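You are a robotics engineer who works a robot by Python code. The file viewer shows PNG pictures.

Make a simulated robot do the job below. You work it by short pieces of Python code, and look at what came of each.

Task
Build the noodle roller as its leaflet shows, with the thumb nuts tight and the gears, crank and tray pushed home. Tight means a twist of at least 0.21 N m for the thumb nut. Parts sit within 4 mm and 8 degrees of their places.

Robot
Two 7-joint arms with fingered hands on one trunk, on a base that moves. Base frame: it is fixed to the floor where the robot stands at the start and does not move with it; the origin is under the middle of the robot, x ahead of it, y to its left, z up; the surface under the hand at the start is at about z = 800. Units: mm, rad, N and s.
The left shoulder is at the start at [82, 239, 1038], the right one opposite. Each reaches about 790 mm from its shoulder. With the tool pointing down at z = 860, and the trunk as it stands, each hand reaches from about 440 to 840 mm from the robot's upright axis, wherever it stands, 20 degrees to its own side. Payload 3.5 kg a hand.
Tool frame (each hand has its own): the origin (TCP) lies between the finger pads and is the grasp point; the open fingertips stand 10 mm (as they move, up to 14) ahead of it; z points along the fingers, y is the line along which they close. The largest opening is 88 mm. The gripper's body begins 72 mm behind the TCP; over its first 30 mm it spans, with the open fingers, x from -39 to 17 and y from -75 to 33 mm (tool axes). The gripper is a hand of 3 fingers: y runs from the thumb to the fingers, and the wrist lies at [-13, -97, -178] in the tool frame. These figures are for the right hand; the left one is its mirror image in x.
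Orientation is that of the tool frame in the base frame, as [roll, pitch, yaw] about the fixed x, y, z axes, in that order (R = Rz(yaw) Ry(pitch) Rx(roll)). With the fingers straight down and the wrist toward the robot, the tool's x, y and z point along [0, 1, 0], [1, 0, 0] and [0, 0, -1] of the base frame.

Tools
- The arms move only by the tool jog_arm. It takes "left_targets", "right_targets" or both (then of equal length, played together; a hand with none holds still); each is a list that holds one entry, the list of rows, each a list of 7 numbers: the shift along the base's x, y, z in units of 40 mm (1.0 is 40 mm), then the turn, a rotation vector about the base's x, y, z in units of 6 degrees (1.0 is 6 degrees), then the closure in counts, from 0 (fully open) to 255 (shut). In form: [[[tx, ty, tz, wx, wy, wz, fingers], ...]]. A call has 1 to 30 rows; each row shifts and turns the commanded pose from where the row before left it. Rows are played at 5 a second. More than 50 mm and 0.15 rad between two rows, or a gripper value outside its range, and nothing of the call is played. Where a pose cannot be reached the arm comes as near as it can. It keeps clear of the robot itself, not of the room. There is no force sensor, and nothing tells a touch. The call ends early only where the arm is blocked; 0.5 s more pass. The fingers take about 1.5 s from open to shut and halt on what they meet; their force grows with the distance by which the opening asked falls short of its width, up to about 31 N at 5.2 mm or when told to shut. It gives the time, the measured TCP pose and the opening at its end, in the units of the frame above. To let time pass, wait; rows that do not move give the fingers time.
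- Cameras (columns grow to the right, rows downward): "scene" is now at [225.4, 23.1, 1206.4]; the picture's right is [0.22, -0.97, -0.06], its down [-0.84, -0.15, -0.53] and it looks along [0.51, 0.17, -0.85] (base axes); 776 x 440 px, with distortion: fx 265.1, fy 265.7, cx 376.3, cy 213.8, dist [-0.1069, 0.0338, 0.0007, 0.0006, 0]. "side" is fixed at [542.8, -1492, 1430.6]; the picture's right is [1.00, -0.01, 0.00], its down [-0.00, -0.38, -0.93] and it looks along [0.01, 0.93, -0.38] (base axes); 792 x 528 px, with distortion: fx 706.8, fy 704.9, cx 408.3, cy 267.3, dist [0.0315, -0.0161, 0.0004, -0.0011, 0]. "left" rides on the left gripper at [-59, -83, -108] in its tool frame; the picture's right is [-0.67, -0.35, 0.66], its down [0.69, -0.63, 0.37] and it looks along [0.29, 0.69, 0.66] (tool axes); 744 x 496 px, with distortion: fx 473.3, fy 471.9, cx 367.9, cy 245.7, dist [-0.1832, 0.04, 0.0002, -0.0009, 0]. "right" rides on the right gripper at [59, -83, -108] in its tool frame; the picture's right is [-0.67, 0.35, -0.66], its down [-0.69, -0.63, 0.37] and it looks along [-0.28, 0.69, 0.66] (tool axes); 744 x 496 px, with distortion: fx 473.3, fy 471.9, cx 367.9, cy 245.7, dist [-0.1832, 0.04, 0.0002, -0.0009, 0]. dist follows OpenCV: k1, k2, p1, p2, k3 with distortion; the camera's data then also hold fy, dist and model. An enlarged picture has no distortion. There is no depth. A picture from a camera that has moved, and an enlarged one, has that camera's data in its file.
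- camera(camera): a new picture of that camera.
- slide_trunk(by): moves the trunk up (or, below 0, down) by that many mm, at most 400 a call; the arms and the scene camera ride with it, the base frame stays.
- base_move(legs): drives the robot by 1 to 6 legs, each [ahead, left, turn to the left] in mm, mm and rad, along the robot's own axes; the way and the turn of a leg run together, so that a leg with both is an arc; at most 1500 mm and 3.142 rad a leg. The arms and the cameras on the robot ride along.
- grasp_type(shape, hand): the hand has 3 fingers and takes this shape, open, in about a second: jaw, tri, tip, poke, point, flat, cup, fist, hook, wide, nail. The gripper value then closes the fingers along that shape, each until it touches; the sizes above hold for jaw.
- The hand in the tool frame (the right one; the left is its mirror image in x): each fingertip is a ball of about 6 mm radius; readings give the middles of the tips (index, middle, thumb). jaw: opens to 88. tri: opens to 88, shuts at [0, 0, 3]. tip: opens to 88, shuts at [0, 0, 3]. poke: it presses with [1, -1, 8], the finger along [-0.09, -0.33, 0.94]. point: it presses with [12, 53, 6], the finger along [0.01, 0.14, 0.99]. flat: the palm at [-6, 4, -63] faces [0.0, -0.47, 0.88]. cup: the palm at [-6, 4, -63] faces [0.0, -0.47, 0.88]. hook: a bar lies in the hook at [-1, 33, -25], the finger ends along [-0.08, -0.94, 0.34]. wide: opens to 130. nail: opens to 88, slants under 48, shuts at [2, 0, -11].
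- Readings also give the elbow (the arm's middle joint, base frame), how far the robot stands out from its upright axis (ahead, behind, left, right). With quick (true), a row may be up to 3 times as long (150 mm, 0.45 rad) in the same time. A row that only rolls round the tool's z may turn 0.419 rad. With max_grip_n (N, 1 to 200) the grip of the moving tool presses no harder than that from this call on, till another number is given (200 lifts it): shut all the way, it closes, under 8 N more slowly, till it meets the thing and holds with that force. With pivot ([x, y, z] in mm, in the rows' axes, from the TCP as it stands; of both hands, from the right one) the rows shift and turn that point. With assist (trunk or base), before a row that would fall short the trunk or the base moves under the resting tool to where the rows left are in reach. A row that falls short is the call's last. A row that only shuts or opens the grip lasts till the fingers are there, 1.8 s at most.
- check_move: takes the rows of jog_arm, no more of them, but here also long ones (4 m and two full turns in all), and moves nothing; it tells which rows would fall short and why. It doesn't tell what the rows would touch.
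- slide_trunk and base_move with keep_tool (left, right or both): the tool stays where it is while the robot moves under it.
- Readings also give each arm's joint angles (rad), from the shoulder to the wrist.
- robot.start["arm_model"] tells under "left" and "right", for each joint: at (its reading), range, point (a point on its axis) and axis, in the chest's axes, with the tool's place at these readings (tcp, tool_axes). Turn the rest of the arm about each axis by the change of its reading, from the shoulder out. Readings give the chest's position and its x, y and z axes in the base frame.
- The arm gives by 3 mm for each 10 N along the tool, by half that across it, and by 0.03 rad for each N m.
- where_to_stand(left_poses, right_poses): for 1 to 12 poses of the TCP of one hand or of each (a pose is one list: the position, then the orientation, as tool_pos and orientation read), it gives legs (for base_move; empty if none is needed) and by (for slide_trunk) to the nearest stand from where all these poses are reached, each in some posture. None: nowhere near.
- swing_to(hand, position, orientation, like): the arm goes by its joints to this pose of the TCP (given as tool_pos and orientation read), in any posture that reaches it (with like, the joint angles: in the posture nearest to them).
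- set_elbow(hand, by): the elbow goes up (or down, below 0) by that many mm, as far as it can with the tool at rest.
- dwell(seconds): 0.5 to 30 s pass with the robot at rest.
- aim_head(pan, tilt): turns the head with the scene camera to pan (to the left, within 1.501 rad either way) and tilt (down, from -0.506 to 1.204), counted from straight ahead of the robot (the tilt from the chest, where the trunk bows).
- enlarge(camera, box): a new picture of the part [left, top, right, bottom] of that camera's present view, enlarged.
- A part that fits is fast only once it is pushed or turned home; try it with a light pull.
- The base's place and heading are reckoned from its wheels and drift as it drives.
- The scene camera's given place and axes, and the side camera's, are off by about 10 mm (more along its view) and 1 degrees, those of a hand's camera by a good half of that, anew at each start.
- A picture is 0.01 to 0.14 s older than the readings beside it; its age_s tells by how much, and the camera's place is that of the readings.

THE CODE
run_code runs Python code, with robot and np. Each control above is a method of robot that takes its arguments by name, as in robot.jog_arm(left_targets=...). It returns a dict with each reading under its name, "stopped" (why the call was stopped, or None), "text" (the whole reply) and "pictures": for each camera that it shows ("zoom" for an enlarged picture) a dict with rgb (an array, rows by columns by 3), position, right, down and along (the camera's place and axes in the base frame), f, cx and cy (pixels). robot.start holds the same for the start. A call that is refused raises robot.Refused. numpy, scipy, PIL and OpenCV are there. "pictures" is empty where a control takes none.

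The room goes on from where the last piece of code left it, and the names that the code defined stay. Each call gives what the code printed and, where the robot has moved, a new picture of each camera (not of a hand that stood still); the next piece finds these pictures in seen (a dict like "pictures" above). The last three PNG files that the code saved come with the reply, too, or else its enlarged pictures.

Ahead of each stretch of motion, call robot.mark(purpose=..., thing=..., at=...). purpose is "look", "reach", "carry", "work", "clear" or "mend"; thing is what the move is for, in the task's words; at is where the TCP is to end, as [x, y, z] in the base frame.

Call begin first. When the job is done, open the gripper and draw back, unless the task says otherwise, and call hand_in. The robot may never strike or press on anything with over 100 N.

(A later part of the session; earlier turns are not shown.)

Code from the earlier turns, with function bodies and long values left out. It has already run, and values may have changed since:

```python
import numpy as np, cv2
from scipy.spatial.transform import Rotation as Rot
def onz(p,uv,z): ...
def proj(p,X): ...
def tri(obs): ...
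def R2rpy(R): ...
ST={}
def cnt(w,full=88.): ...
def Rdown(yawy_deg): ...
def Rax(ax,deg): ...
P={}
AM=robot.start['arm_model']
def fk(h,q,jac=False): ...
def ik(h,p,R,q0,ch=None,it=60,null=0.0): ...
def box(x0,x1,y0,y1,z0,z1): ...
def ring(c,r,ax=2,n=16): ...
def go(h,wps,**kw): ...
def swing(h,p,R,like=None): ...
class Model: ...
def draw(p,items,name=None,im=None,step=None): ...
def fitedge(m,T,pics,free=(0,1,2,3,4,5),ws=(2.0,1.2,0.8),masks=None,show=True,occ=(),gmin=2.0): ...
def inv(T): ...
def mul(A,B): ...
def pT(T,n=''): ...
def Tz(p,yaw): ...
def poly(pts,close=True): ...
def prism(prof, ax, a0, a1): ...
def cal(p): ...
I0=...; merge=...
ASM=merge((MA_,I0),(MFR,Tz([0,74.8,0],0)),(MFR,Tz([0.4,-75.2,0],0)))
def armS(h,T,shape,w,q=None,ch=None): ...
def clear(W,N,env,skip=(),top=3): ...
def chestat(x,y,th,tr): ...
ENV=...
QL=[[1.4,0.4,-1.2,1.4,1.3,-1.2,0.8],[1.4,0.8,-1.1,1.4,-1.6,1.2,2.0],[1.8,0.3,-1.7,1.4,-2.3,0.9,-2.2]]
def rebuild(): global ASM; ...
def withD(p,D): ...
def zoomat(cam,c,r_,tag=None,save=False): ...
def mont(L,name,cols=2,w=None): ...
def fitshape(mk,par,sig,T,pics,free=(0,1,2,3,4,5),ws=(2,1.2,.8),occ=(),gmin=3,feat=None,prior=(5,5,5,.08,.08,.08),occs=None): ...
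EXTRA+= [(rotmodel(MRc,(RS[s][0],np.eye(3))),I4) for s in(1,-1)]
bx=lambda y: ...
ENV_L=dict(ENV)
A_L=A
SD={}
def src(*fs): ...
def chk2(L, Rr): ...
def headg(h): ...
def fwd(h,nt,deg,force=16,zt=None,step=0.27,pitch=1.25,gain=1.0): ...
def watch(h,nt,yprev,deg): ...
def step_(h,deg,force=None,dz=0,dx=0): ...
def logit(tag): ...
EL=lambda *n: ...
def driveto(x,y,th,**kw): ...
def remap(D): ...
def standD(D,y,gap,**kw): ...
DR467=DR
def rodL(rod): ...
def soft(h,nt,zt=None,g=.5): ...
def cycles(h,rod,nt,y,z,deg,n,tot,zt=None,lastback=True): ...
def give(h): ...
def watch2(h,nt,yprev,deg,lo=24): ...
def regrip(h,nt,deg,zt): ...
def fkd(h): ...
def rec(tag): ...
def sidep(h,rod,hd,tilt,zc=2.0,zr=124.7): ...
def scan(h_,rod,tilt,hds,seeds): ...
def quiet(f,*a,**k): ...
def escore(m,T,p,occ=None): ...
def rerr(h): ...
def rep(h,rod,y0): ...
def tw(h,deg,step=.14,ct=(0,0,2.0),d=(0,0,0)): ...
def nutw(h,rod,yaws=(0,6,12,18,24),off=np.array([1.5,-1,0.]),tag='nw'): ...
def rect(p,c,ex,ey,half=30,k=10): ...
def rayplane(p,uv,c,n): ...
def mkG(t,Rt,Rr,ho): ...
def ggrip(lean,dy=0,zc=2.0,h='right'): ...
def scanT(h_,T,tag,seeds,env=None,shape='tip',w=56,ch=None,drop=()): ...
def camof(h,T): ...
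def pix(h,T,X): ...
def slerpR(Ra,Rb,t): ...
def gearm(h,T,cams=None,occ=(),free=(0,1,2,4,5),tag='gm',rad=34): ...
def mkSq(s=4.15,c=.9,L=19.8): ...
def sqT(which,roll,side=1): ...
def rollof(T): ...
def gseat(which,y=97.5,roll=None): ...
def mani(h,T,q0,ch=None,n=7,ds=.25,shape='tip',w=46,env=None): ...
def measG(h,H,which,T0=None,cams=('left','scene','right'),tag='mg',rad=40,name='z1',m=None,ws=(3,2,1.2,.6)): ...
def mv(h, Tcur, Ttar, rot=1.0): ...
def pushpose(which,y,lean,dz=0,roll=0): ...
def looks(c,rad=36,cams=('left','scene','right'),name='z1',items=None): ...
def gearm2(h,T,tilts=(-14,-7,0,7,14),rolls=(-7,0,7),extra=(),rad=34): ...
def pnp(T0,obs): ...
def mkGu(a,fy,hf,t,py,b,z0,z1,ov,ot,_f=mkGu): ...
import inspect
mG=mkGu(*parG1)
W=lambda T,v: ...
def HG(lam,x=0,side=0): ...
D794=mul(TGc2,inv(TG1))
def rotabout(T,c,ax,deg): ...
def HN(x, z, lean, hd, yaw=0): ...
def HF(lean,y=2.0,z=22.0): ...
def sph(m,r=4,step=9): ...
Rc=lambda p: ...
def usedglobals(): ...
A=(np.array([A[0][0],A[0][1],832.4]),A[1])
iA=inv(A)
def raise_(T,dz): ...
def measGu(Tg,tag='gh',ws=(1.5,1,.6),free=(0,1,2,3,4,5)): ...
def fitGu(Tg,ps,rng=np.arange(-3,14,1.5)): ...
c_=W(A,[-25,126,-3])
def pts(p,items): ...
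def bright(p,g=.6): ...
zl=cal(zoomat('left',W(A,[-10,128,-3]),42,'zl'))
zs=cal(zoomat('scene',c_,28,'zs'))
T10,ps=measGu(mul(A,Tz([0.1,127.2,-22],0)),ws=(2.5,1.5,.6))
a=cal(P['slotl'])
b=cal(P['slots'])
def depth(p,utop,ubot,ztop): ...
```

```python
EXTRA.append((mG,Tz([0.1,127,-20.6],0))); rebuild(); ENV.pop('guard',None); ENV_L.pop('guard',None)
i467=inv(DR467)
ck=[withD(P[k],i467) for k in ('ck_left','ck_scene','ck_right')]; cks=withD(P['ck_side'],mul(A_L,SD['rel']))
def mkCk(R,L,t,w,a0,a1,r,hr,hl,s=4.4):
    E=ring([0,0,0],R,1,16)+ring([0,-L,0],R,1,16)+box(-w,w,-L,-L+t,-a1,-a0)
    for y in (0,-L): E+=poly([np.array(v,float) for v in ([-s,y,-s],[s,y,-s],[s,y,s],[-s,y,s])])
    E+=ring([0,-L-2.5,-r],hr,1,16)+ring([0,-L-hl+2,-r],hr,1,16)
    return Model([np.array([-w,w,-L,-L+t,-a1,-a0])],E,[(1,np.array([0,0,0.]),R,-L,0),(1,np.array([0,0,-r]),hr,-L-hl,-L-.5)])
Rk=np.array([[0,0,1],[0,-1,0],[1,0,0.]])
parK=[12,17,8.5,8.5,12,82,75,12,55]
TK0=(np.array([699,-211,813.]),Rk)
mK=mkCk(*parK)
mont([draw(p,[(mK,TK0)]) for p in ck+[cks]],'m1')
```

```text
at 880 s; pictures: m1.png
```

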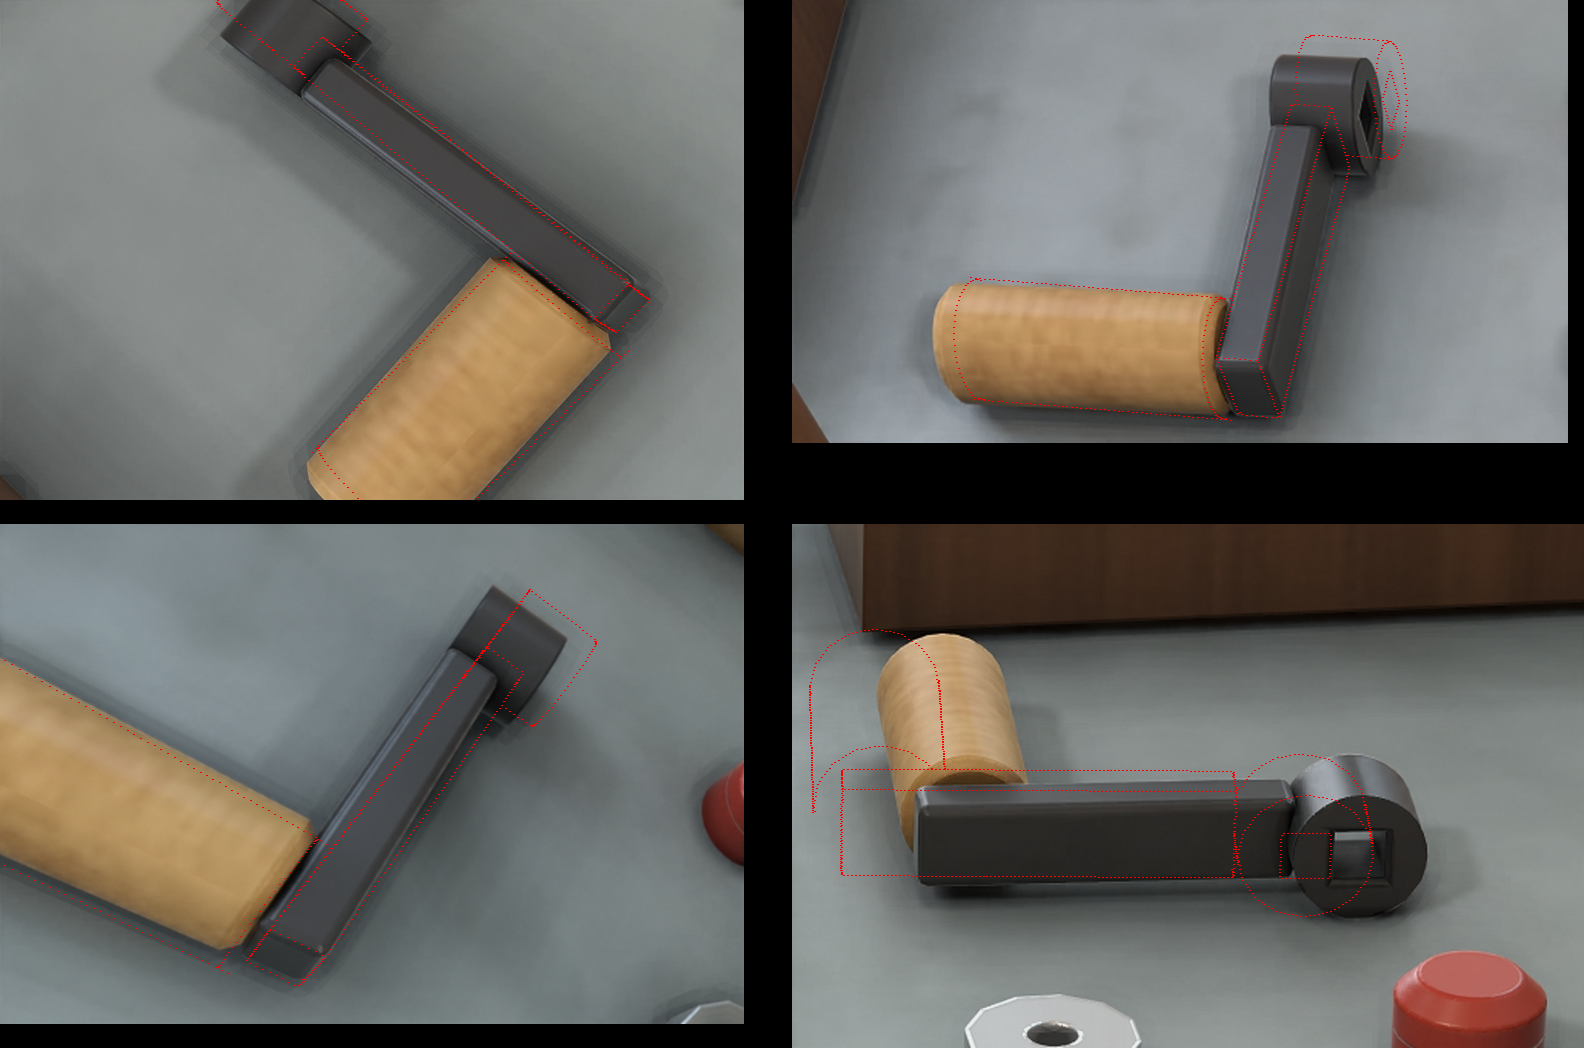

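```python
parK=[12,17,8.5,8,12,78.5,70,12,57]
TK0=(np.array([696,-207.5,812.5]),Rax([0,0,1],3)@Rk)
TK1,parK1=fitshape(mkCk,parK,[.5,1.5,1,1,1,3,3,1,3],TK0,ck,ws=(3,2,1.2,.7)); pT(TK1)
mK=mkCk(*parK1)
sh=(np.array([-13.5,0,0]),np.eye(3)); cks2=withD(cks,sh)
Ts_=fitedge(mK,TK1,[cks2],free=(0,2),ws=(3,2,1),show=False); cks2=withD(cks2,(TK1[0]-Ts_[0],np.eye(3)))
TK1,parK1=fitshape(mkCk,parK1,[.5,1,1,1,1,2,2,1,2],TK1,ck+[cks2],ws=(1.5,1,.6)); pT(TK1); mK=mkCk(*parK1); print(TK1[1].round(3))
mont([draw(p,[(mK,TK1)]) for p in ck+[cks2]],'m1')
hp=[withD(P[k],i467) for k in ('hp_left','hp_scene')]
for nm_,ul,us in (('top back right',(367,46),(552,116)),('top front right',(488,108),(545,215)),('top back left',(152,340),(204,109)),('top front left',(250,421),(178,205)),('band front right',(530,153),(558,260)),('ear hole right',(507,99),(595,277)),('ear right front outer top',(570,92),(630,297)),('ear right back outer top',(503,57),(631,253))):
    X,r=tri([(hp[0],ul),(hp[1],us)]); print(nm_,X.round(1),np.round(r,1))
```

```text
shape: [12.1  17.75 10.55  6.44  5.8  74.63 65.15 11.99 58.68] ['ck_left n377 in0.69', 'ck_scene n434 in0.58', 'ck_right n309 in0.40']
 [ 692.1 -207.8  815. ] rpy deg [  9.  -87.3 173.4]
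  shape: [11.98 17.31 10.36  7.48 10.51 76.22 66.72 12.   58.81] ['ck_left n407 in0.52', 'ck_scene n448 in0.61', 'ck_right n245 in0.54', 'ck_side n546 in0.53']
 [ 693.9 -207.2  812.9] rpy deg [ 26.1 -89.2 156.7]
[[-0.012  0.049  0.999]
 [ 0.005 -0.999  0.049]
 [ 1.     0.006  0.012]]
top back right [ 848.8 -250.5  849.8] [0.3 0.3]
top front right [ 795.2 -255.7  849. ] [0.5 0.5]
top back left [ 839.9 -126.7  849.1] [0.5 0.5]
top front left [ 783.8 -132.8  852. ] [0.7 0.7]
band front right [ 785.4 -256.5  835.9] [5.2 5.2]
ear hole right [ 821.3 -265.9  807.9] [0.6 0.6]
ear right front outer top [ 802.8 -280.   812.5] [2.1 2.1]
ear right back outer top [ 833.7 -277.4  809.1] [0. 0.]
at 880 s; pictures: m1.png
```

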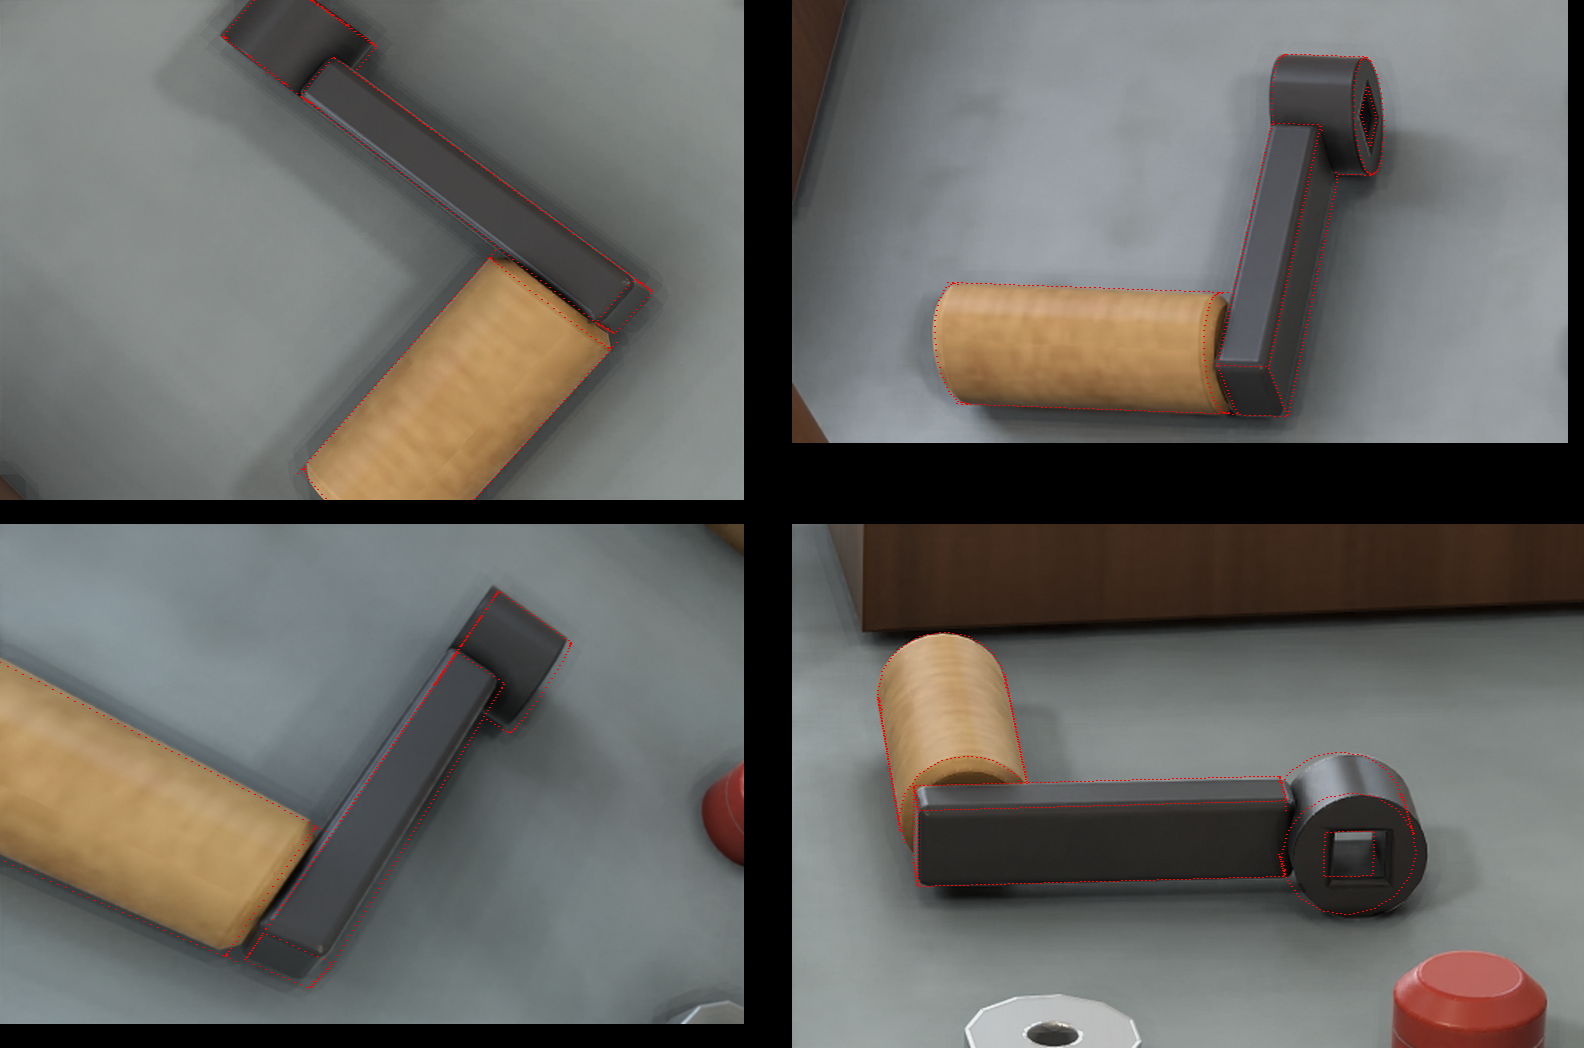

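```python
parK1=np.array([12,16.8,10,7.3,10.8,77,67.8,12,58.6]); mK=mkCk(*parK1)
def mkHp(a,b,h,hb,c,ew,el,et,tw,rh=4.6):
    V=lambda *v: np.array(v,float); E=[]
    for y in (-b,b): E+=poly([V(-a,y,h),V(a,y,h),V(a,y,hb),V(c,y,0),V(-c,y,0),V(-a,y,hb)])
    for s in (-1,1):
        E+=[(V(s*a,-b,h),V(s*a,b,h)),(V(s*c,-b,0),V(s*c,b,0))]
        E+=[(V(s*(a-tw),-b+5.5,h),V(s*(a-tw),b-5.5,h)),(V(-a+tw,s*(b-5.5),h),V(a-tw,s*(b-5.5),h))]
        E+=box(-ew,ew,min(s*b,s*el),max(s*b,s*el),0,et)+ring([0,s*74.8,et],rh,2,12)
    B=[V(-a,a,-b,b,hb,h-.01)]+[V(-(c+(a-c)*k/5),(c+(a-c)*k/5),-b,b,hb*k/5,hb*(k+1)/5) for k in range(5)]+[V(-ew,ew,-el,el,0,et-.01)]
    return Model(B,E,[])
parH=[27.5,62,49,34,14,12,87,8,5]
TH0=Tz([816.5,-191.3,801],4.6)
hp2=withD(P['hp2_right'],inv(D794))
TH1,parH1=fitshape(mkHp,parH,[2,2,2,4,5,2,3,2,1],TH0,hp,free=(0,1,5),ws=(4,3,2,1.2,.7)); pT(TH1); mH=mkHp(*parH1)
T_=fitedge(mH,TH1,[hp2],free=(0,1,5),ws=(8,5,3,1.5),show=False); pT(T_)
mont([draw(p,[(mH,TH1)]) for p in hp]+[draw(hp2,[(mH,T_)])],'m1')
for k in ('tube','redcap','mbase','leaflet','wall','sill','mleaf','plate','crank','hopper','cradle','posts'): print(k,ENV_L[k][1][0].round(),R2rpy(ENV_L[k][1][1])[2].round(3),np.round(ENV_L[k][0].boxes).tolist()[:3],ENV_L[k][0].cyls[:2])
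```

```text
shape: [26.33 61.93 51.   22.28 15.22 13.14 87.32  8.17  2.46] ['hp_left n472 in0.79', 'hp_scene n428 in0.61']
 [ 814.4 -191.4  801. ] rpy deg [0.  0.  4.3]
 [ 816.3 -191.1  801. ] rpy deg [0.  0.  0.7]
tube [ 564. -128.  800.] 0.0 [] [(2, (0, 0, 0), 15, 0, 71)]
redcap [ 706. -273.  800.] 0.0 [] [(2, (0, 0, 0), 13, 0, 20)]
mbase [612. -92. 800.] 0.087 [[0.0, 226.0, 0.0, 226.0, 0.0, 50.0]] []
leaflet [312. 275. 803.] 0.085 [[0.0, 8.0, -425.0, 0.0, 0.0, 297.0]] []
wall [803. 815.   0.] 0.078 [[32.0, 200.0, -2500.0, 1500.0, 0.0, 2500.0]] []
sill [803. 815.   0.] 0.078 [[-3.0, 50.0, -945.0, 30.0, 1025.0, 1053.0]] []
mleaf [ 692. -375.  805.] 0.071 [[0.0, 8.0, -418.0, 0.0, 0.0, 298.0]] []
plate [ 316. -245.  800.] 0.065 [[0.0, 226.0, -228.0, 0.0, 0.0, 42.0]] []
crank [ 624. -200.  800.] 0.0 [[-12.0, 88.0, -12.0, 68.0, 0.0, 24.0]] []
hopper [ 816. -195.  800.] 0.065 [[-32.0, 32.0, -88.0, 88.0, 0.0, 47.0]] []
cradle [516. 482. 828.] -1.562 [[-66.0, 66.0, -81.0, -69.0, -28.0, 1.0], [-66.0, 66.0, 69.0, 81.0, -28.0, 1.0], [-7.0, 7.0, -75.0, 75.0, -28.0, -14.0]] []
posts [308. 432. 801.] 0.078 [[-25.0, 25.0, -150.0, 150.0, 0.0, 155.0]] []
at 880 s; pictures: m1.png
```

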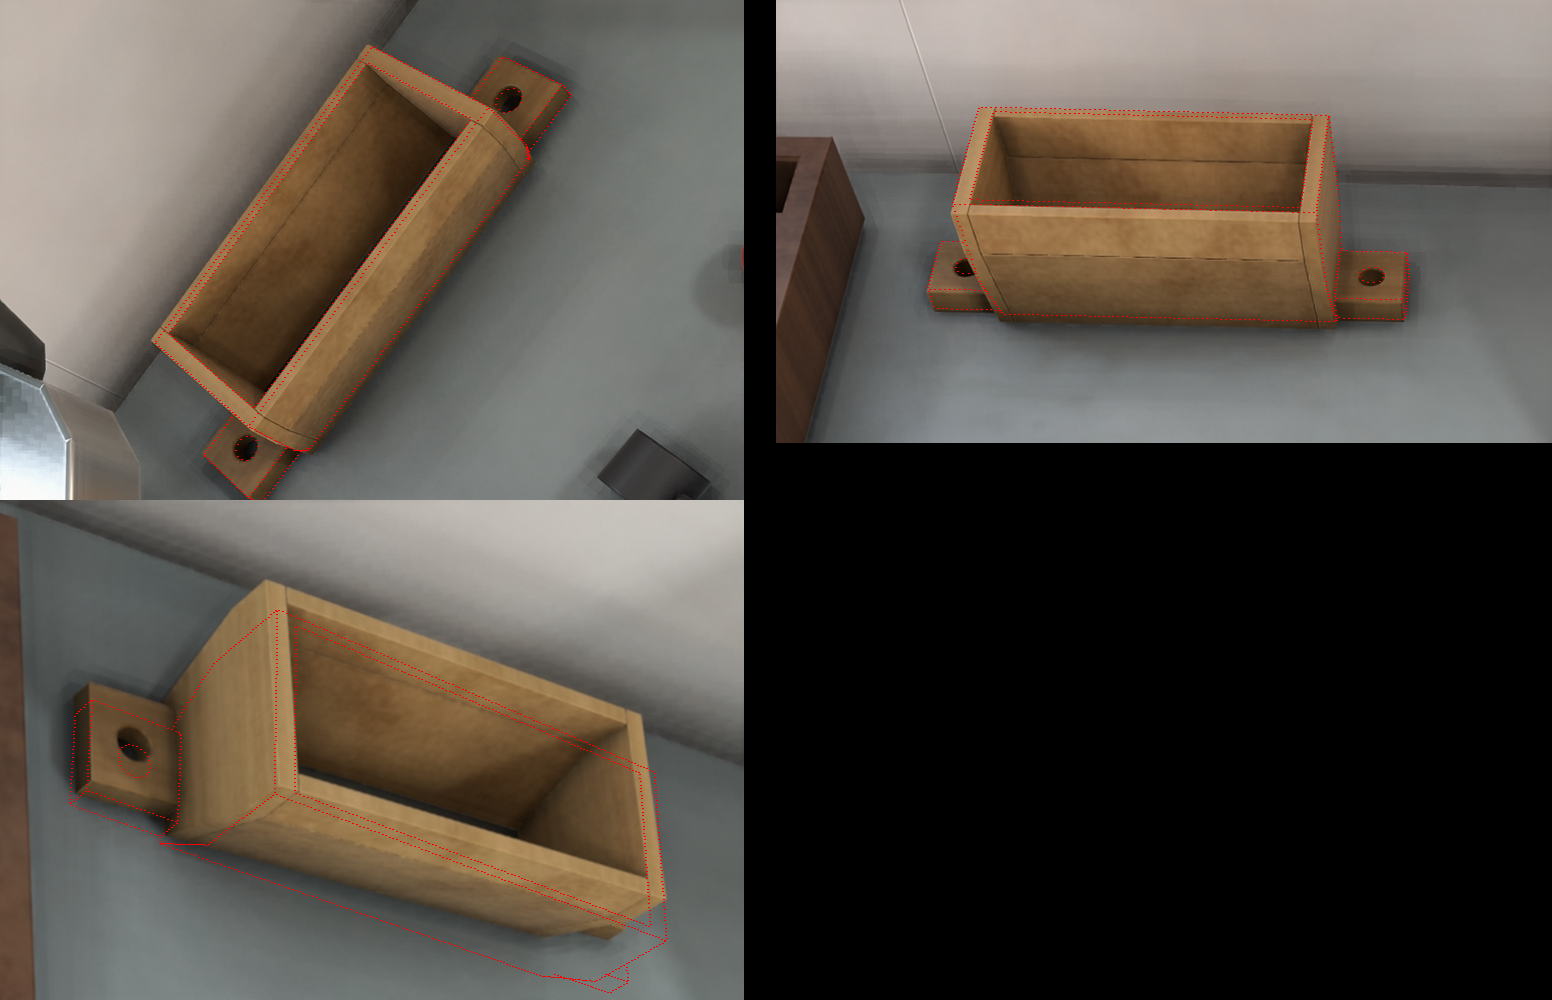

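```python
parH1=np.array([27,62,50,34,17,13,87.3,8.1,4.5]); mH=mkHp(*parH1); TH1=Tz([815.5,-191.4,801],4.3)
def HKh(lam,y=-38):
    l=np.radians(lam); zt=np.array([-np.cos(l),-np.sin(l),0]); yt=np.array([0,0,1.]); return np.array([0,y,-67.8])-3.5*zt,np.c_[np.cross(yt,zt),yt,zt]
def HKb(gam,y=-9,hd=1):
    l=np.radians(gam); zt=np.array([0,np.sin(l),-np.cos(l)]); yt=np.array([hd,0,0.]); return np.array([0,y,0])-3.5*zt,np.c_[np.cross(yt,zt),yt,zt]
def HHp(al,z=41):
    l=np.radians(al); zt=np.array([np.sin(l),0,-np.cos(l)]); yt=np.array([np.cos(l),0,np.sin(l)]); return np.array([0,0,z])-3.5*zt,np.c_[np.cross(yt,zt),yt,zt]
envF={k:v for k,v in ENV_L.items() if k not in('crank','hopper','asm')}; envF['table']=(ENV['table'][0],I0)
print(ENV_L['table'][1][0],ENV['table'][1][0])
qR0=ST['right_joint angles']; qL0=ST['left_joint angles']
for y in (-460,-400,-340):
    ch=chestat(bx(y)-12,y,.078,16)
    for lam in (0,15,25): scanT('right',mul(TK1,HKh(lam)),'y%d crank lam%d'%(y,lam),[qR0],envF,'jaw',44,ch,drop=('itip','mtip','ttip'))
    for al in (0,10): scanT('right',mul(TH1,HHp(al)),'y%d hopper al%d'%(y,al),[qR0],envF,'jaw',72,ch)
TKm=mul(A_L,(np.array([-23.1,-89.5,91.3]),Rax([0,1,0],11.5)))
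envA=dict(EL(),asm=(ASM,A_L))
for y in (420,500,580):
    ch=chestat(bx(y)-12,y,.078,16)
    for g in (45,60): scanT('left',mul(TKm,HKb(g)),'y%d mount g%d'%(y,g),[qL0,QL[0]],envA,'jaw',26,ch,drop=('itip','mtip','ttip'))
```

```text
[802.743 815.339   0.   ] [757.483 862.915  -0.129]
y-460 crank lam0 X
y-460 crank lam15 m0.29 [ 2.1 -0.1 -1.8  0.8 -2.1  1.  -1.7] el [ 433. -492. 1072.] tube:thumb:34 leaflet:cable:46 plate:ring:56
y-460 crank lam25 m0.40 [ 2.   0.  -1.8  1.  -2.2  0.9 -1.4] el [ 453. -519. 1080.] tube:thumb:38 plate:ring:46 leaflet:cable:54
y-460 hopper al0 X
y-460 hopper al10 X
y-400 crank lam0 m0.35 [ 2.1 -0.  -1.9  0.9 -2.1  1.3 -1.9] el [ 436. -442. 1093.] tube:thumb:26 leaflet:wrist:28 plate:thumb:64
y-400 crank lam15 m0.53 [ 2.1  0.1 -1.9  1.2 -2.2  1.  -1.5] el [ 462. -487. 1105.] tube:thumb:34 leaflet:cable:46 plate:ring:56
y-400 crank lam25 m0.49 [ 2.   0.2 -1.9  1.3 -2.4  0.9 -1.2] el [ 475. -514. 1102.] tube:thumb:38 plate:ring:46 leaflet:cable:54
y-400 hopper al0 X
y-400 hopper al10 X
y-340 crank lam0 m0.57 [ 2.1  0.2 -1.9  1.3 -2.2  1.2 -1.7] el [ 458. -435. 1124.] tube:thumb:26 leaflet:wrist:28 plate:thumb:64
y-340 crank lam15 m0.53 [ 2.1  0.3 -1.9  1.4 -2.3  1.  -1.4] el [ 476. -482. 1122.] tube:thumb:34 leaflet:cable:46 plate:ring:56
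y-340 crank lam25 m0.35 [ 2.   0.4 -1.8  1.5 -2.5  0.9 -1.2] el [ 486. -514. 1107.] tube:thumb:38 plate:ring:46 leaflet:cable:54
y-340 hopper al0 X
y-340 hopper al10 X
y420 mount g45 m0.37 [ 2.   1.1 -1.6  2.1  1.7 -2.1  1.6] el [ 317.  845. 1154.] asm:middle:3 posts:cam:60 spindle:cam:75 | m0.37 [ 2.   1.1 -1.6  2.1  1.7 -2.1  1.6] el [ 317.  845. 1153.] asm:middle:3 posts:cam:60 spindle:cam:75
y420 mount g60 m0.36 [ 2.1  1.  -1.9  2.1  1.7 -2.2  1.7] el [ 338.  803. 1174.] asm:middle:6 posts:cable:42 spindle:cam:49 | m0.36 [ 2.1  1.  -1.9  2.1  1.7 -2.2  1.7] el [ 338.  803. 1174.] asm:middle:6 posts:cable:42 spindle:cam:49
y500 mount g45 m0.51 [ 2.1  0.9 -1.7  2.   1.9 -2.1  1.7] el [ 349.  846. 1180.] asm:middle:3 posts:cam:60 spindle:cam:75 | m0.51 [ 2.1  0.9 -1.7  2.   1.9 -2.1  1.7] el [ 349.  847. 1178.] asm:middle:3 posts:cam:60 spindle:cam:75
y500 mount g60 m0.53 [ 2.2  0.7 -1.9  2.   1.9 -2.2  1.8] el [ 357.  794. 1197.] asm:middle:6 posts:cable:42 spindle:cam:49 | m0.53 [ 2.2  0.7 -1.9  2.   1.9 -2.2  1.8] el [ 357.  794. 1197.] asm:middle:6 posts:cable:42 spindle:cam:49
y580 mount g45 m0.71 [ 2.2  0.6 -1.8  1.8  2.  -2.   1.8] el [ 359.  846. 1188.] asm:middle:3 posts:cam:60 spindle:cam:75 | m0.71 [ 2.2  0.6 -1.7  1.8  2.  -2.1  1.8] el [ 360.  846. 1187.] asm:middle:3 posts:cam:60 spindle:cam:75
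y580 mount g60 m0.66 [ 2.3  0.4 -1.9  1.8  2.  -2.1  1.8] el [ 356.  794. 1197.] asm:middle:6 posts:cable:42 spindle:cam:49 | m0.66 [ 2.3  0.4 -1.9  1.8  2.  -2.1  1.8] el [ 356.  794. 1197.] asm:middle:6 posts:cable:42 spindle:cam:49
at 880 s; pictures: none, as the robot has not moved
```

```python
print([chestat(0,0,0,t)[0].round() for t in (-150,-80,16,100)])
def HHp(al,sd=0,z=41,y=0):
    l=np.radians(al); zt=np.array([np.sin(l),0,-np.cos(l)]); yt=np.array([np.cos(l),0,np.sin(l)]); R=Rax([1,0,0],sd)@np.c_[np.cross(yt,zt),yt,zt]; return np.array([0,y,z])-3.5*R[:,2],R
for y in (-340,-280,-220):
    ch=chestat(bx(y)-10,y,.078,16)
    for al,sd in ((0,0),(0,20),(6,20),(0,32),(6,32)): scanT('right',mul(TH1,HHp(al,sd)),'y%d hopper al%d sd%d'%(y,al,sd),[qR0,[2.1,.2,-1.9,1,-2.2,1.1,-1.6]],envF,'jaw',72,ch)
    scanT('right',mul(TK1,HKh(15)),'y%d crank'%(y),[qR0],envF,'jaw',44,ch,drop=('itip','mtip','ttip'))
```

```text
[array([100.,   0., 905.]), array([ 85.,   0., 953.]), array([  51.,    0., 1055.]), array([  17.,    0., 1145.])]
y-340 hopper al0 sd0 X | X
y-340 hopper al0 sd20 X | X
y-340 hopper al6 sd20 X | X
y-340 hopper al0 sd32 X | X
y-340 hopper al6 sd32 m0.42 [ 1.8  0.2 -1.6  0.5 -1.7  0.6 -2.3] el [ 475. -462. 1029.] wall:middle:43 mleaf:wrist:56 redcap:ttip:78 | m0.42 [ 1.8  0.2 -1.6  0.5 -1.7  0.6 -2.3] el [ 475. -462. 1030.] wall:middle:43 mleaf:wrist:56 redcap:ttip:78
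y-340 crank m0.52 [ 2.1  0.3 -1.9  1.5 -2.3  1.  -1.4] el [ 478. -482. 1123.] tube:thumb:34 leaflet:cable:46 plate:ring:56
y-280 hopper al0 sd0 X | X
y-280 hopper al0 sd20 m0.35 [ 1.8  0.2 -1.5  0.4 -1.7  0.8 -2.7] el [ 475. -411. 1042.] wall:middle:39 mleaf:wrist:78 redcap:ttip:83 | m0.35 [ 1.8  0.2 -1.6  0.4 -1.6  0.8 -2.7] el [ 475. -411. 1043.] wall:middle:39 mleaf:wrist:78 redcap:ttip:83
y-280 hopper al6 sd20 m0.65 [ 1.9  0.3 -1.7  0.7 -1.9  0.7 -2.2] el [ 484. -443. 1057.] wall:middle:43 redcap:ttip:81 mleaf:ring:82 | m0.65 [ 1.9  0.3 -1.7  0.7 -1.8  0.7 -2.2] el [ 484. -442. 1060.] wall:middle:43 redcap:ttip:81 mleaf:ring:82
y-280 hopper al0 sd32 m0.43 [ 1.7  0.4 -1.5  0.6 -1.6  0.7 -2.6] el [ 485. -454. 1033.] wall:middle:39 mleaf:wrist:46 redcap:ttip:80 | m0.43 [ 1.8  0.4 -1.5  0.6 -1.6  0.7 -2.6] el [ 485. -454. 1034.] wall:middle:39 mleaf:wrist:46 redcap:ttip:80
y-280 hopper al6 sd32 m0.75 [ 1.8  0.4 -1.6  0.8 -1.8  0.5 -2.1] el [ 489. -474. 1047.] wall:middle:43 mleaf:wrist:56 redcap:ttip:78 | m0.75 [ 1.8  0.4 -1.7  0.8 -1.8  0.5 -2.1] el [ 489. -473. 1050.] wall:middle:43 mleaf:wrist:56 redcap:ttip:78
y-280 crank m0.41 [ 2.   0.5 -1.9  1.6 -2.5  1.  -1.4] el [ 483. -480. 1127.] tube:thumb:34 leaflet:cable:46 plate:ring:56
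y-220 hopper al0 sd0 m0.29 [ 1.9  0.2 -1.7  0.4 -1.8  1.  -2.7] el [ 471. -351. 1057.] wall:middle:39 redcap:ttip:87 mbase:cam:106 | m0.30 [ 1.9  0.2 -1.8  0.4 -1.8  1.  -2.7] el [ 471. -351. 1058.] wall:middle:39 redcap:ttip:87 mbase:cam:106
y-220 hopper al0 sd20 m0.47 [ 1.8  0.5 -1.6  0.7 -1.7  0.8 -2.5] el [ 485. -424. 1058.] wall:middle:39 mleaf:wrist:78 redcap:ttip:83 | m0.47 [ 1.8  0.5 -1.6  0.7 -1.7  0.8 -2.5] el [ 485. -424. 1059.] wall:middle:39 mleaf:wrist:78 redcap:ttip:83
y-220 hopper al6 sd20 m0.83 [ 1.8  0.5 -1.7  0.9 -1.9  0.6 -2.2] el [ 486. -441. 1070.] wall:middle:43 redcap:ttip:81 mleaf:ring:82 | m0.81 [ 1.9  0.5 -1.8  0.9 -1.8  0.6 -2.2] el [ 486. -439. 1074.] wall:middle:43 redcap:ttip:81 mleaf:ring:82
y-220 hopper al0 sd32 m0.43 [ 1.7  0.5 -1.5  0.8 -1.6  0.7 -2.6] el [ 485. -453. 1038.] wall:middle:39 mleaf:wrist:46 redcap:ttip:80 | m0.43 [ 1.7  0.5 -1.5  0.8 -1.5  0.6 -2.6] el [ 485. -452. 1040.] wall:middle:39 mleaf:wrist:46 redcap:ttip:80
y-220 hopper al6 sd32 m0.85 [ 1.8  0.6 -1.6  0.9 -1.8  0.5 -2.1] el [ 485. -466. 1054.] wall:middle:43 mleaf:wrist:56 redcap:ttip:78 | m0.86 [ 1.8  0.6 -1.7  0.9 -1.7  0.4 -2.1] el [ 486. -465. 1059.] wall:middle:43 mleaf:wrist:56 redcap:ttip:78
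y-220 crank m0.32 [ 2.   0.7 -1.8  1.8 -2.5  1.  -1.4] el [ 478. -482. 1122.] tube:thumb:34 leaflet:cable:46 plate:ring:56
at 880 s; pictures: none, as the robot has not moved
```

```python
import time as _t
yS=-265; chS=chestat(bx(yS)-10,yS,.078,16)
HR=HKh(15)
qRp,_e,_m,_el=ik('right',*mul(TK1,HR),np.array(qR0),chS,it=80,null=.1)
TLcar=(np.array([bx(yS)+540,yS+200,1125.]),Rdown(-20))
qLc,_e,_m,_el=ik('left',*TLcar,np.array([1.84,1.33,-.79,1.74,2.36,-1.8,.83]),chS,it=80,null=.1); print(qRp.round(2),qLc.round(2),_m)
for hd in (1,-1):
  for y in (350,450,550):
    scanT('left',mul(TKm,HKb(55,hd=hd)),'mount hd%d y%d'%(hd,y),[QL[0],[1.8,.6,-1.2,1.2,2.2,-1.8,-1.5]],envA,'jaw',26,chestat(bx(y)-12,y,.078,16),drop=('itip','mtip','ttip'))
def ang(R1,R2): return np.degrees(Rot.from_matrix(R1@R2.T).magnitude())
rng=np.random.default_rng(1); res=[]; t0=_t.time()
Rs=Rot.random(6000,random_state=2).as_matrix(); n=0
for Rk_ in Rs:
  for hd in (1,-1):
    HL=HKb(55,hd=hd); aR=ang(Rk_@HR[1],TK1[1]@HR[1]); aL=ang(Rk_@HL[1],TLcar[1]); aM=ang(Rk_,TKm[1])
    wR=Rk_@W(HR,[-13,-97,-178]); wL=Rk_@W(HL,[13,-97,-178])
    if aR>130 or aL>130 or wL[1]<40 or wR[1]>-40 or wL[0]>60 or wR[0]>60 or wL[2]<20: continue
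    res.append((aR+aL+aM,aR,aL,aM,hd,Rk_,wL,wR))
res.sort(key=lambda r:r[0]); print(len(res))
for r in res[:12]: print(np.round(r[:5]),r[6].round(),r[7].round())
```

```text
[ 2.04  0.56 -1.89  1.69 -2.47  1.02 -1.35] [ 1.97  1.2  -0.99  1.66  2.15 -1.77  1.09] 0.7143492186535707
mount hd1 y350 m0.29 [ 1.8  1.3 -1.6  2.2  1.5 -2.2  1.4] el [ 291.  815. 1133.] asm:middle:5 posts:cam:47 spindle:cam:57 | m0.29 [ 1.8  1.3 -1.6  2.2  1.5 -2.2  1.4] el [ 291.  815. 1132.] asm:middle:5 posts:cam:47 spindle:cam:57
mount hd1 y450 m0.41 [ 2.1  0.9 -1.8  2.1  1.8 -2.2  1.7] el [ 343.  816. 1179.] asm:middle:5 posts:cam:47 spindle:cam:57 | m0.41 [ 2.1  0.9 -1.8  2.1  1.8 -2.2  1.7] el [ 343.  816. 1179.] asm:middle:5 posts:cam:47 spindle:cam:57
mount hd1 y550 m0.65 [ 2.3  0.6 -1.9  1.9  2.  -2.1  1.8] el [ 359.  811. 1196.] asm:middle:5 posts:cam:47 spindle:cam:57 | m0.65 [ 2.3  0.6 -1.9  1.9  1.9 -2.1  1.8] el [ 358.  810. 1197.] asm:middle:5 posts:cam:47 spindle:cam:57
mount hd-1 y350 X | X
mount hd-1 y450 X | X
mount hd-1 y550 X | X
338
[204. 106.  31.  67.   1.] [-93.  95. 166.] [  42. -219.  -86.]
[205. 116.  30.  59.   1.] [-71.  58. 192.] [  28. -197. -133.]
[205. 111.  24.  70.   1.] [-37.  93. 187.] [  35. -218.  -92.]
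[209. 103.  35.  70.   1.] [-80. 102. 168.] [  20. -222.  -87.]
[211. 125.  23.  64.   1.] [-12.  57. 204.] [  38. -195. -133.]
[211. 104.  30.  78.   1.] [-31. 118. 174.] [  22. -229.  -64.]
[212. 109.  35.  68.   1.] [-40.  80. 193.] [  -8. -209. -116.]
[213. 107.  39.  67.   1.] [-68.  86. 182.] [   1. -210. -114.]
[214.  91.  38.  84.   1.] [-94. 145. 123.] [  43. -235.   -4.]
[215. 107.  32.  76.   1.] [-12. 103. 185.] [  -1. -223.  -85.]
[215. 105.  30.  81.   1.] [-26. 125. 170.] [  37. -230.  -54.]
[215. 104.  42.  70.   1.] [-114.  103.  147.] [  34. -222.  -83.]
at 880 s; pictures: none, as the robot has not moved
```

```python
def mutual(TLx,qL,wl,TRx,qR,wr,ch):
    WL,NL=armS('left',TLx,'jaw',wl,qL,ch); WR,NR=armS('right',TRx,'jaw',wr,qR,ch)
    d=np.linalg.norm(WL[:,None,:3]-WR[None,:,:3],axis=2)-WL[:,None,3]-WR[None,:,3]; i,j=np.unravel_index(d.argmin(),d.shape)
    return round(d.min()),NL[i],NR[j],clear(WL,NL,envF,(),1)[0],clear(WR,NR,envF,(),1)[0]
out=[]; t0=_t.time(); HL=HKb(55)
for r in [r for r in res if r[4]==1][:70]:
  for pos in ((600,-250,1060),(620,-200,1100),(580,-280,1110),(640,-280,1010)):
    T=(np.array(pos,float),r[5]); TR_=mul(T,HR); TL_=mul(T,HL)
    qR,eR,mR,_=ik('right',*TR_,qRp,chS,it=30,null=.05)
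    if eR>1 or mR<.15: continue
    qL,eL,mL,_=ik('left',*TL_,qLc,chS,it=30,null=.05)
    if eL>1 or mL<.15: continue
    mu=mutual(TL_,qL,40,TR_,qR,24,chS)
    if mu[3][0]<25 or mu[4][0]<25: continue
    out.append((np.abs(qR-qRp).sum()+np.abs(qL-qLc).sum(),min(mR,mL),pos,r,qR,qL,mu))
  if _t.time()-t0>100: break
out.sort(key=lambda o:o[0]-3*min(o[1],.5)); print(len(out),_t.time()-t0)
for o in out[:10]: print(round(o[0],1),round(o[1],2),o[2],np.round(o[3][:4]),o[4].round(1),o[5].round(1),o[6],o[3][5].T.round(2).tolist())
```

```text
40 22.636438846588135
6.1 0.57 (620, -200, 1100) [213. 107.  39.  67.] [ 1.4  0.9 -1.1  1.6 -2.3 -1.1 -0.8] [ 1.9  0.8 -0.8  1.5  2.1 -1.6  0.5] (10, np.str_('itip'), np.str_('middle'), (38.2, 'leaflet', 'upper'), (71.5, 'mspin', 'forearm')) [[0.53, -0.85, 0.06], [0.58, 0.31, -0.75], [0.62, 0.43, 0.66]]
6.2 0.76 (620, -200, 1100) [209. 103.  35.  70.] [ 1.7  1.  -1.5  1.5 -2.1 -1.2 -0.7] [ 1.8  0.9 -0.8  1.6  2.  -1.5  0.6] (10, np.str_('itip'), np.str_('middle'), (31.1, 'leaflet', 'upper'), (104.8, 'mspin', 'forearm')) [[0.58, -0.79, 0.18], [0.59, 0.26, -0.77], [0.56, 0.55, 0.61]]
6.2 0.58 (620, -200, 1100) [211. 104.  30.  78.] [ 2.   1.  -1.9  1.6 -1.8 -1.4 -0.4] [ 1.9  0.9 -0.8  1.4  2.3 -1.6  0.8] (10, np.str_('itip'), np.str_('middle'), (31.0, 'leaflet', 'upper'), (116.7, 'mleaf', 'wrist')) [[0.72, -0.69, 0.04], [0.24, 0.19, -0.95], [0.65, 0.69, 0.3]]
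6.2 0.79 (580, -280, 1110) [204. 106.  31.  67.] [ 1.8  1.3 -1.6  1.7 -2.  -1.5 -0.6] [ 2.   0.8 -0.9  1.7  1.9 -1.5  1. ] (10, np.str_('itip'), np.str_('middle'), (53.4, 'leaflet', 'upper'), (98.9, 'mspin', 'wrist')) [[0.64, -0.74, 0.2], [0.58, 0.31, -0.75], [0.5, 0.6, 0.63]]
6.2 0.59 (620, -200, 1100) [212. 109.  35.  68.] [ 1.4  1.  -1.2  1.7 -2.2 -1.  -0.7] [ 2.   0.8 -0.9  1.4  2.3 -1.8  0.6] (10, np.str_('itip'), np.str_('middle'), (46.0, 'leaflet', 'upper'), (73.7, 'mspin', 'forearm')) [[0.57, -0.82, -0.04], [0.43, 0.34, -0.83], [0.7, 0.46, 0.55]]
6.2 0.57 (580, -280, 1110) [211. 104.  30.  78.] [ 2.1  1.3 -2.   1.8 -1.8 -1.5 -0.3] [ 2.   0.7 -0.9  1.5  2.2 -1.6  1. ] (10, np.str_('itip'), np.str_('middle'), (40.1, 'leaflet', 'upper'), (120.9, 'mspin', 'wrist')) [[0.72, -0.69, 0.04], [0.24, 0.19, -0.95], [0.65, 0.69, 0.3]]
6.2 0.66 (580, -280, 1110) [205. 111.  24.  70.] [ 1.9  1.2 -1.9  1.7 -1.7 -1.6 -0.3] [ 2.   0.7 -0.9  1.4  2.2 -1.7  1.1] (10, np.str_('itip'), np.str_('middle'), (60.3, 'leaflet', 'upper'), (92.1, 'mspin', 'wrist')) [[0.76, -0.65, -0.04], [0.22, 0.32, -0.92], [0.61, 0.69, 0.39]]
6.3 0.75 (620, -200, 1100) [205. 116.  30.  59.] [ 1.5  0.9 -1.2  1.4 -2.1 -1.4 -0.6] [ 2.   0.8 -0.9  1.5  2.1 -1.7  0.7] (10, np.str_('itip'), np.str_('middle'), (57.8, 'leaflet', 'upper'), (60.4, 'mspin', 'forearm')) [[0.65, -0.76, -0.04], [0.49, 0.46, -0.74], [0.57, 0.46, 0.67]]
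6.3 0.73 (580, -280, 1110) [209. 103.  35.  70.] [ 1.7  1.3 -1.5  1.8 -2.1 -1.3 -0.7] [ 2.   0.8 -0.9  1.7  1.9 -1.5  0.8] (10, np.str_('itip'), np.str_('middle'), (45.3, 'leaflet', 'upper'), (97.8, 'mspin', 'wrist')) [[0.58, -0.79, 0.18], [0.59, 0.26, -0.77], [0.56, 0.55, 0.61]]
6.3 0.74 (600, -250, 1060) [205. 111.  24.  70.] [ 1.8  1.1 -1.8  1.6 -1.8 -1.6 -0.4] [ 1.9  0.8 -1.   1.5  2.1 -1.6  1. ] (10, np.str_('itip'), np.str_('middle'), (28.6, 'leaflet', 'upper'), (47.3, 'mspin', 'wrist')) [[0.76, -0.65, -0.04], [0.22, 0.32, -0.92], [0.61, 0.69, 0.39]]
at 880 s; pictures: none, as the robot has not moved
```

```python
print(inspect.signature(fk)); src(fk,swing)
r_=fk('right',qRp,chS); print([np.shape(x) for x in r_]); print(r_[0],mul(TK1,HR)[0])
print([ (j['range']) for j in AM['right']['joints']] if 'joints' in AM['right'] else AM['right'].keys())
```

```text
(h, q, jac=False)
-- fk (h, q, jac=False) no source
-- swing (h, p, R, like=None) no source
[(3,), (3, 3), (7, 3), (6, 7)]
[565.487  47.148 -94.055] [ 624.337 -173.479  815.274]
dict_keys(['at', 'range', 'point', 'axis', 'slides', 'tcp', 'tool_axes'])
at 880 s; pictures: none, as the robot has not moved
```

```python
print(AM['right']['range'],AM['left']['range'])
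def fkw(h,q,ch): r=fk(h,q); return mul(ch,(r[0],r[1]))
print(fkw('right',qRp,chS)[0])
HR=HKh(15,-44); out=[]; t0=_t.time(); n=0; iHR=inv(HR)
lo=np.array([.6,.2,-2.2,.8,-2.75,.35,-2.6]); hi=np.array([2.5,1.6,-.5,2.2,-.6,2.0,1.0])
while _t.time()-t0<100:
    q=lo+(hi-lo)*rng.random(7); TR_=fkw('right',q,chS); T=mul(TR_,iHR)
    if not(480<T[0][0]<720 and -420<T[0][1]<-120 and 950<T[0][2]<1230): continue
    for gam in (50,):
        TL_=mul(T,HKb(gam)); wl=W(TL_,[13,-97,-178])
        if wl[2]<1080 and wl[1]>-230: continue
        if np.linalg.norm(wl-(chS[0]+[0,239,0]))>610 or wl[1]<T[0][1]-20: continue
        n+=1; qL,eL,mL,_=ik('left',*TL_,qLc,chS,it=25,null=.05)
        if eL>1 or mL<.25: continue
        mu=mutual(TL_,qL,40,TR_,q,24,chS)
        if mu[3][0]<30 or mu[4][0]<30 or mu[0]<12: continue
        out.append((np.abs(q-qRp).sum()+np.abs(qL-qLc).sum(),mL,T,q,qL,mu))
out.sort(key=lambda o:o[0]); print(n,len(out))
for o in out[:10]: print(round(o[0],1),round(o[1],2),o[2][0].round(),o[3].round(1),o[4].round(1),o[5][0],o[5][3:],o[2][1].T.round(2).tolist())
```

```text
[[-1.15192, 2.96706], [-0.40143, 2.56563], [-2.56563, 2.56563], [0.03491, 2.51327], [-2.86234, 2.86234], [-2.86234, 2.86234], [-3.00197, 3.00197]] [[-1.15192, 2.96706], [-0.40143, 2.56563], [-2.56563, 2.56563], [0.03491, 2.51327], [-2.86234, 2.86234], [-2.86234, 2.86234], [-3.00197, 3.00197]]
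[ 624.337 -173.479  815.274]
1138 28
6.8 0.27 [ 562. -166. 1212.] [ 1.7  0.8 -0.6  1.4 -1.1  1.3 -2.4] [ 1.7  1.1 -0.6  1.5  2.6 -1.3  0.9] 13 ((42.6, 'leaflet', 'upper'), (168.9, 'stone1', 'upper')) [[0.82, -0.53, 0.21], [0.03, -0.34, -0.94], [0.57, 0.78, -0.26]]
6.9 0.43 [ 539. -188. 1229.] [ 1.8  0.8 -0.6  1.3 -1.   1.5 -2.4] [ 1.7  1.2 -0.6  1.7  2.4 -1.1  1.2] 13 ((63.9, 'leaflet', 'upper'), (176.5, 'stone1', 'upper')) [[0.89, -0.41, 0.17], [0.02, -0.36, -0.93], [0.45, 0.84, -0.31]]
7.9 0.32 [ 580. -207. 1162.] [ 1.5  0.6 -0.5  1.  -0.8  1.7 -2.5] [ 1.9  1.  -0.9  1.5  2.5 -1.4  1.7] 13 ((62.5, 'leaflet', 'upper'), (94.4, 'mleaf', 'wrist')) [[0.88, -0.19, -0.43], [-0.47, -0.25, -0.84], [0.05, 0.95, -0.32]]
8.0 0.38 [ 485. -149. 1224.] [ 2.   1.1 -0.8  2.1 -1.6  0.9 -2.2] [ 1.3  1.2 -0.1  2.   2.5 -1.   0. ] 13 ((44.6, 'leaflet', 'upper'), (169.8, 'leaflet', 'mtip')) [[0.15, -0.57, 0.81], [0.75, -0.47, -0.47], [0.65, 0.67, 0.36]]
8.2 0.49 [ 541. -172. 1123.] [ 1.7  0.7 -0.7  1.2 -1.1  1.8 -2.6] [ 1.3  1.3 -0.6  2.   2.2 -0.6  1.1] 13 ((31.1, 'leaflet', 'forearm'), (124.5, 'leaflet', 'middle')) [[0.96, -0.25, 0.11], [-0.04, -0.55, -0.84], [0.27, 0.8, -0.54]]
8.2 0.31 [ 498. -144. 1095.] [ 1.4  0.9 -0.7  2.  -0.9  0.7 -2.4] [ 1.4  1.3 -0.5  2.   2.5 -1.1  0.8] 13 ((36.0, 'leaflet', 'ttip'), (71.7, 'leaflet', 'middle')) [[0.79, -0.58, 0.18], [0.06, -0.22, -0.97], [0.61, 0.78, -0.14]]
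8.4 0.4 [ 489. -258. 1120.] [ 1.4  1.1 -0.5  1.8 -0.8  1.4 -2.5] [ 1.6  1.2 -0.8  2.1  2.  -0.8  1.5] 13 ((47.1, 'leaflet', 'upper'), (129.4, 'stone2', 'upper')) [[0.91, -0.39, 0.11], [-0.05, -0.38, -0.92], [0.4, 0.84, -0.37]]
8.4 0.67 [ 531. -313. 1217.] [ 1.6  0.9 -0.6  1.2 -0.7  1.9 -2.6] [ 2.1  0.9 -1.   1.7  2.2 -1.2  2. ] 13 ((95.7, 'leaflet', 'upper'), (155.9, 'stone1', 'upper')) [[0.95, -0.15, -0.26], [-0.3, -0.33, -0.9], [0.05, 0.93, -0.36]]
8.5 0.67 [ 536. -353. 1191.] [ 1.6  1.1 -0.7  1.2 -0.7  1.9 -2.3] [ 1.9  0.8 -0.9  1.7  2.2 -0.8  1.9] 13 ((35.1, 'leaflet', 'upper'), (160.7, 'stone1', 'upper')) [[0.86, -0.33, -0.39], [-0.51, -0.53, -0.68], [0.02, 0.78, -0.62]]
8.5 0.43 [ 517. -172. 1177.] [ 1.8  0.6 -0.6  1.1 -1.1  1.9 -2.5] [ 1.6  1.5 -0.7  2.1  2.2 -0.7  1.6] 13 ((105.9, 'leaflet', 'forearm'), (160.6, 'leaflet', 'middle')) [[0.99, -0.14, -0.02], [-0.09, -0.51, -0.85], [0.11, 0.85, -0.52]]
at 880 s; pictures: none, as the robot has not moved
```

```python
def HKh(lam,y=-38,al=0):
    l=np.radians(lam); zt=np.array([-np.cos(l),-np.sin(l),0]); yt=np.array([0,0,1.]); R=Rax([0,1,0],al)@np.c_[np.cross(yt,zt),yt,zt]; return np.array([0,y,-67.8])-3.5*R[:,2],R
print(mul(TK1,HKh(15,-44,10))[1][:,2])
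def handmut(HL,wl,HR,wr):
    WL,NL=armS('left',HL,'jaw',wl); WR,NR=armS('right',HR,'jaw',wr)
    d=np.linalg.norm(WL[:,None,:3]-WR[None,:,:3],axis=2)-WL[:,None,3]-WR[None,:,3]; i,j=np.unravel_index(d.argmin(),d.shape); return '%d %s-%s'%(d.min(),NL[i],NR[j])
for lam in (0,15):
 for y in (-38,-48):
  for al in (0,10):
    print(lam,y,al,[handmut(HKb(g),wl,HKh(lam,y,al),wr) for g in (45,55) for wl,wr in ((38,22),(22,36))])
for lam,al in ((10,10),(15,10),(20,10)): scanT('right',mul(TK1,HKh(lam,-46,al)),'lam%d al%d'%(lam,al),[qRp],envF,'jaw',44,chS,drop=('itip','mtip','ttip'))
```

```text
[ 0.166  0.262 -0.951]
0 -38 0 ['14 itip-middle', '15 itip-middle', '14 itip-middle', '14 itip-middle']
0 -38 10 ['21 itip-middle', '22 itip-middle', '21 itip-middle', '21 itip-middle']
0 -48 0 ['20 itip-middle', '20 itip-middle', '18 itip-middle', '17 index-middle']
0 -48 10 ['26 itip-middle', '27 itip-middle', '25 itip-middle', '25 itip-middle']
15 -38 0 ['10 itip-middle', '11 itip-middle', '10 itip-middle', '10 itip-middle']
15 -38 10 ['17 itip-middle', '18 itip-middle', '16 itip-middle', '18 itip-middle']
15 -48 0 ['15 itip-middle', '15 itip-middle', '14 itip-middle', '13 itip-middle']
15 -48 10 ['21 itip-middle', '22 itip-middle', '20 itip-middle', '20 itip-middle']
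lam10 al10 m0.22 [ 2.2  0.4 -2.   1.7 -2.6  1.1 -1.2] el [ 472. -433. 1152.] tube:thumb:24 leaflet:cable:37 plate:ring:48
lam15 al10 m0.12 [ 2.1  0.5 -2.   1.8 -2.7  1.1 -1.1] el [ 478. -453. 1142.] tube:thumb:26 leaflet:cable:34 plate:ring:42
lam20 al10 m0.02 [ 2.   0.5 -2.   1.8 -2.8  1.1 -1. ] el [ 483. -475. 1128.] tube:thumb:28 leaflet:cable:35 plate:ring:36
at 880 s; pictures: none, as the robot has not moved
```

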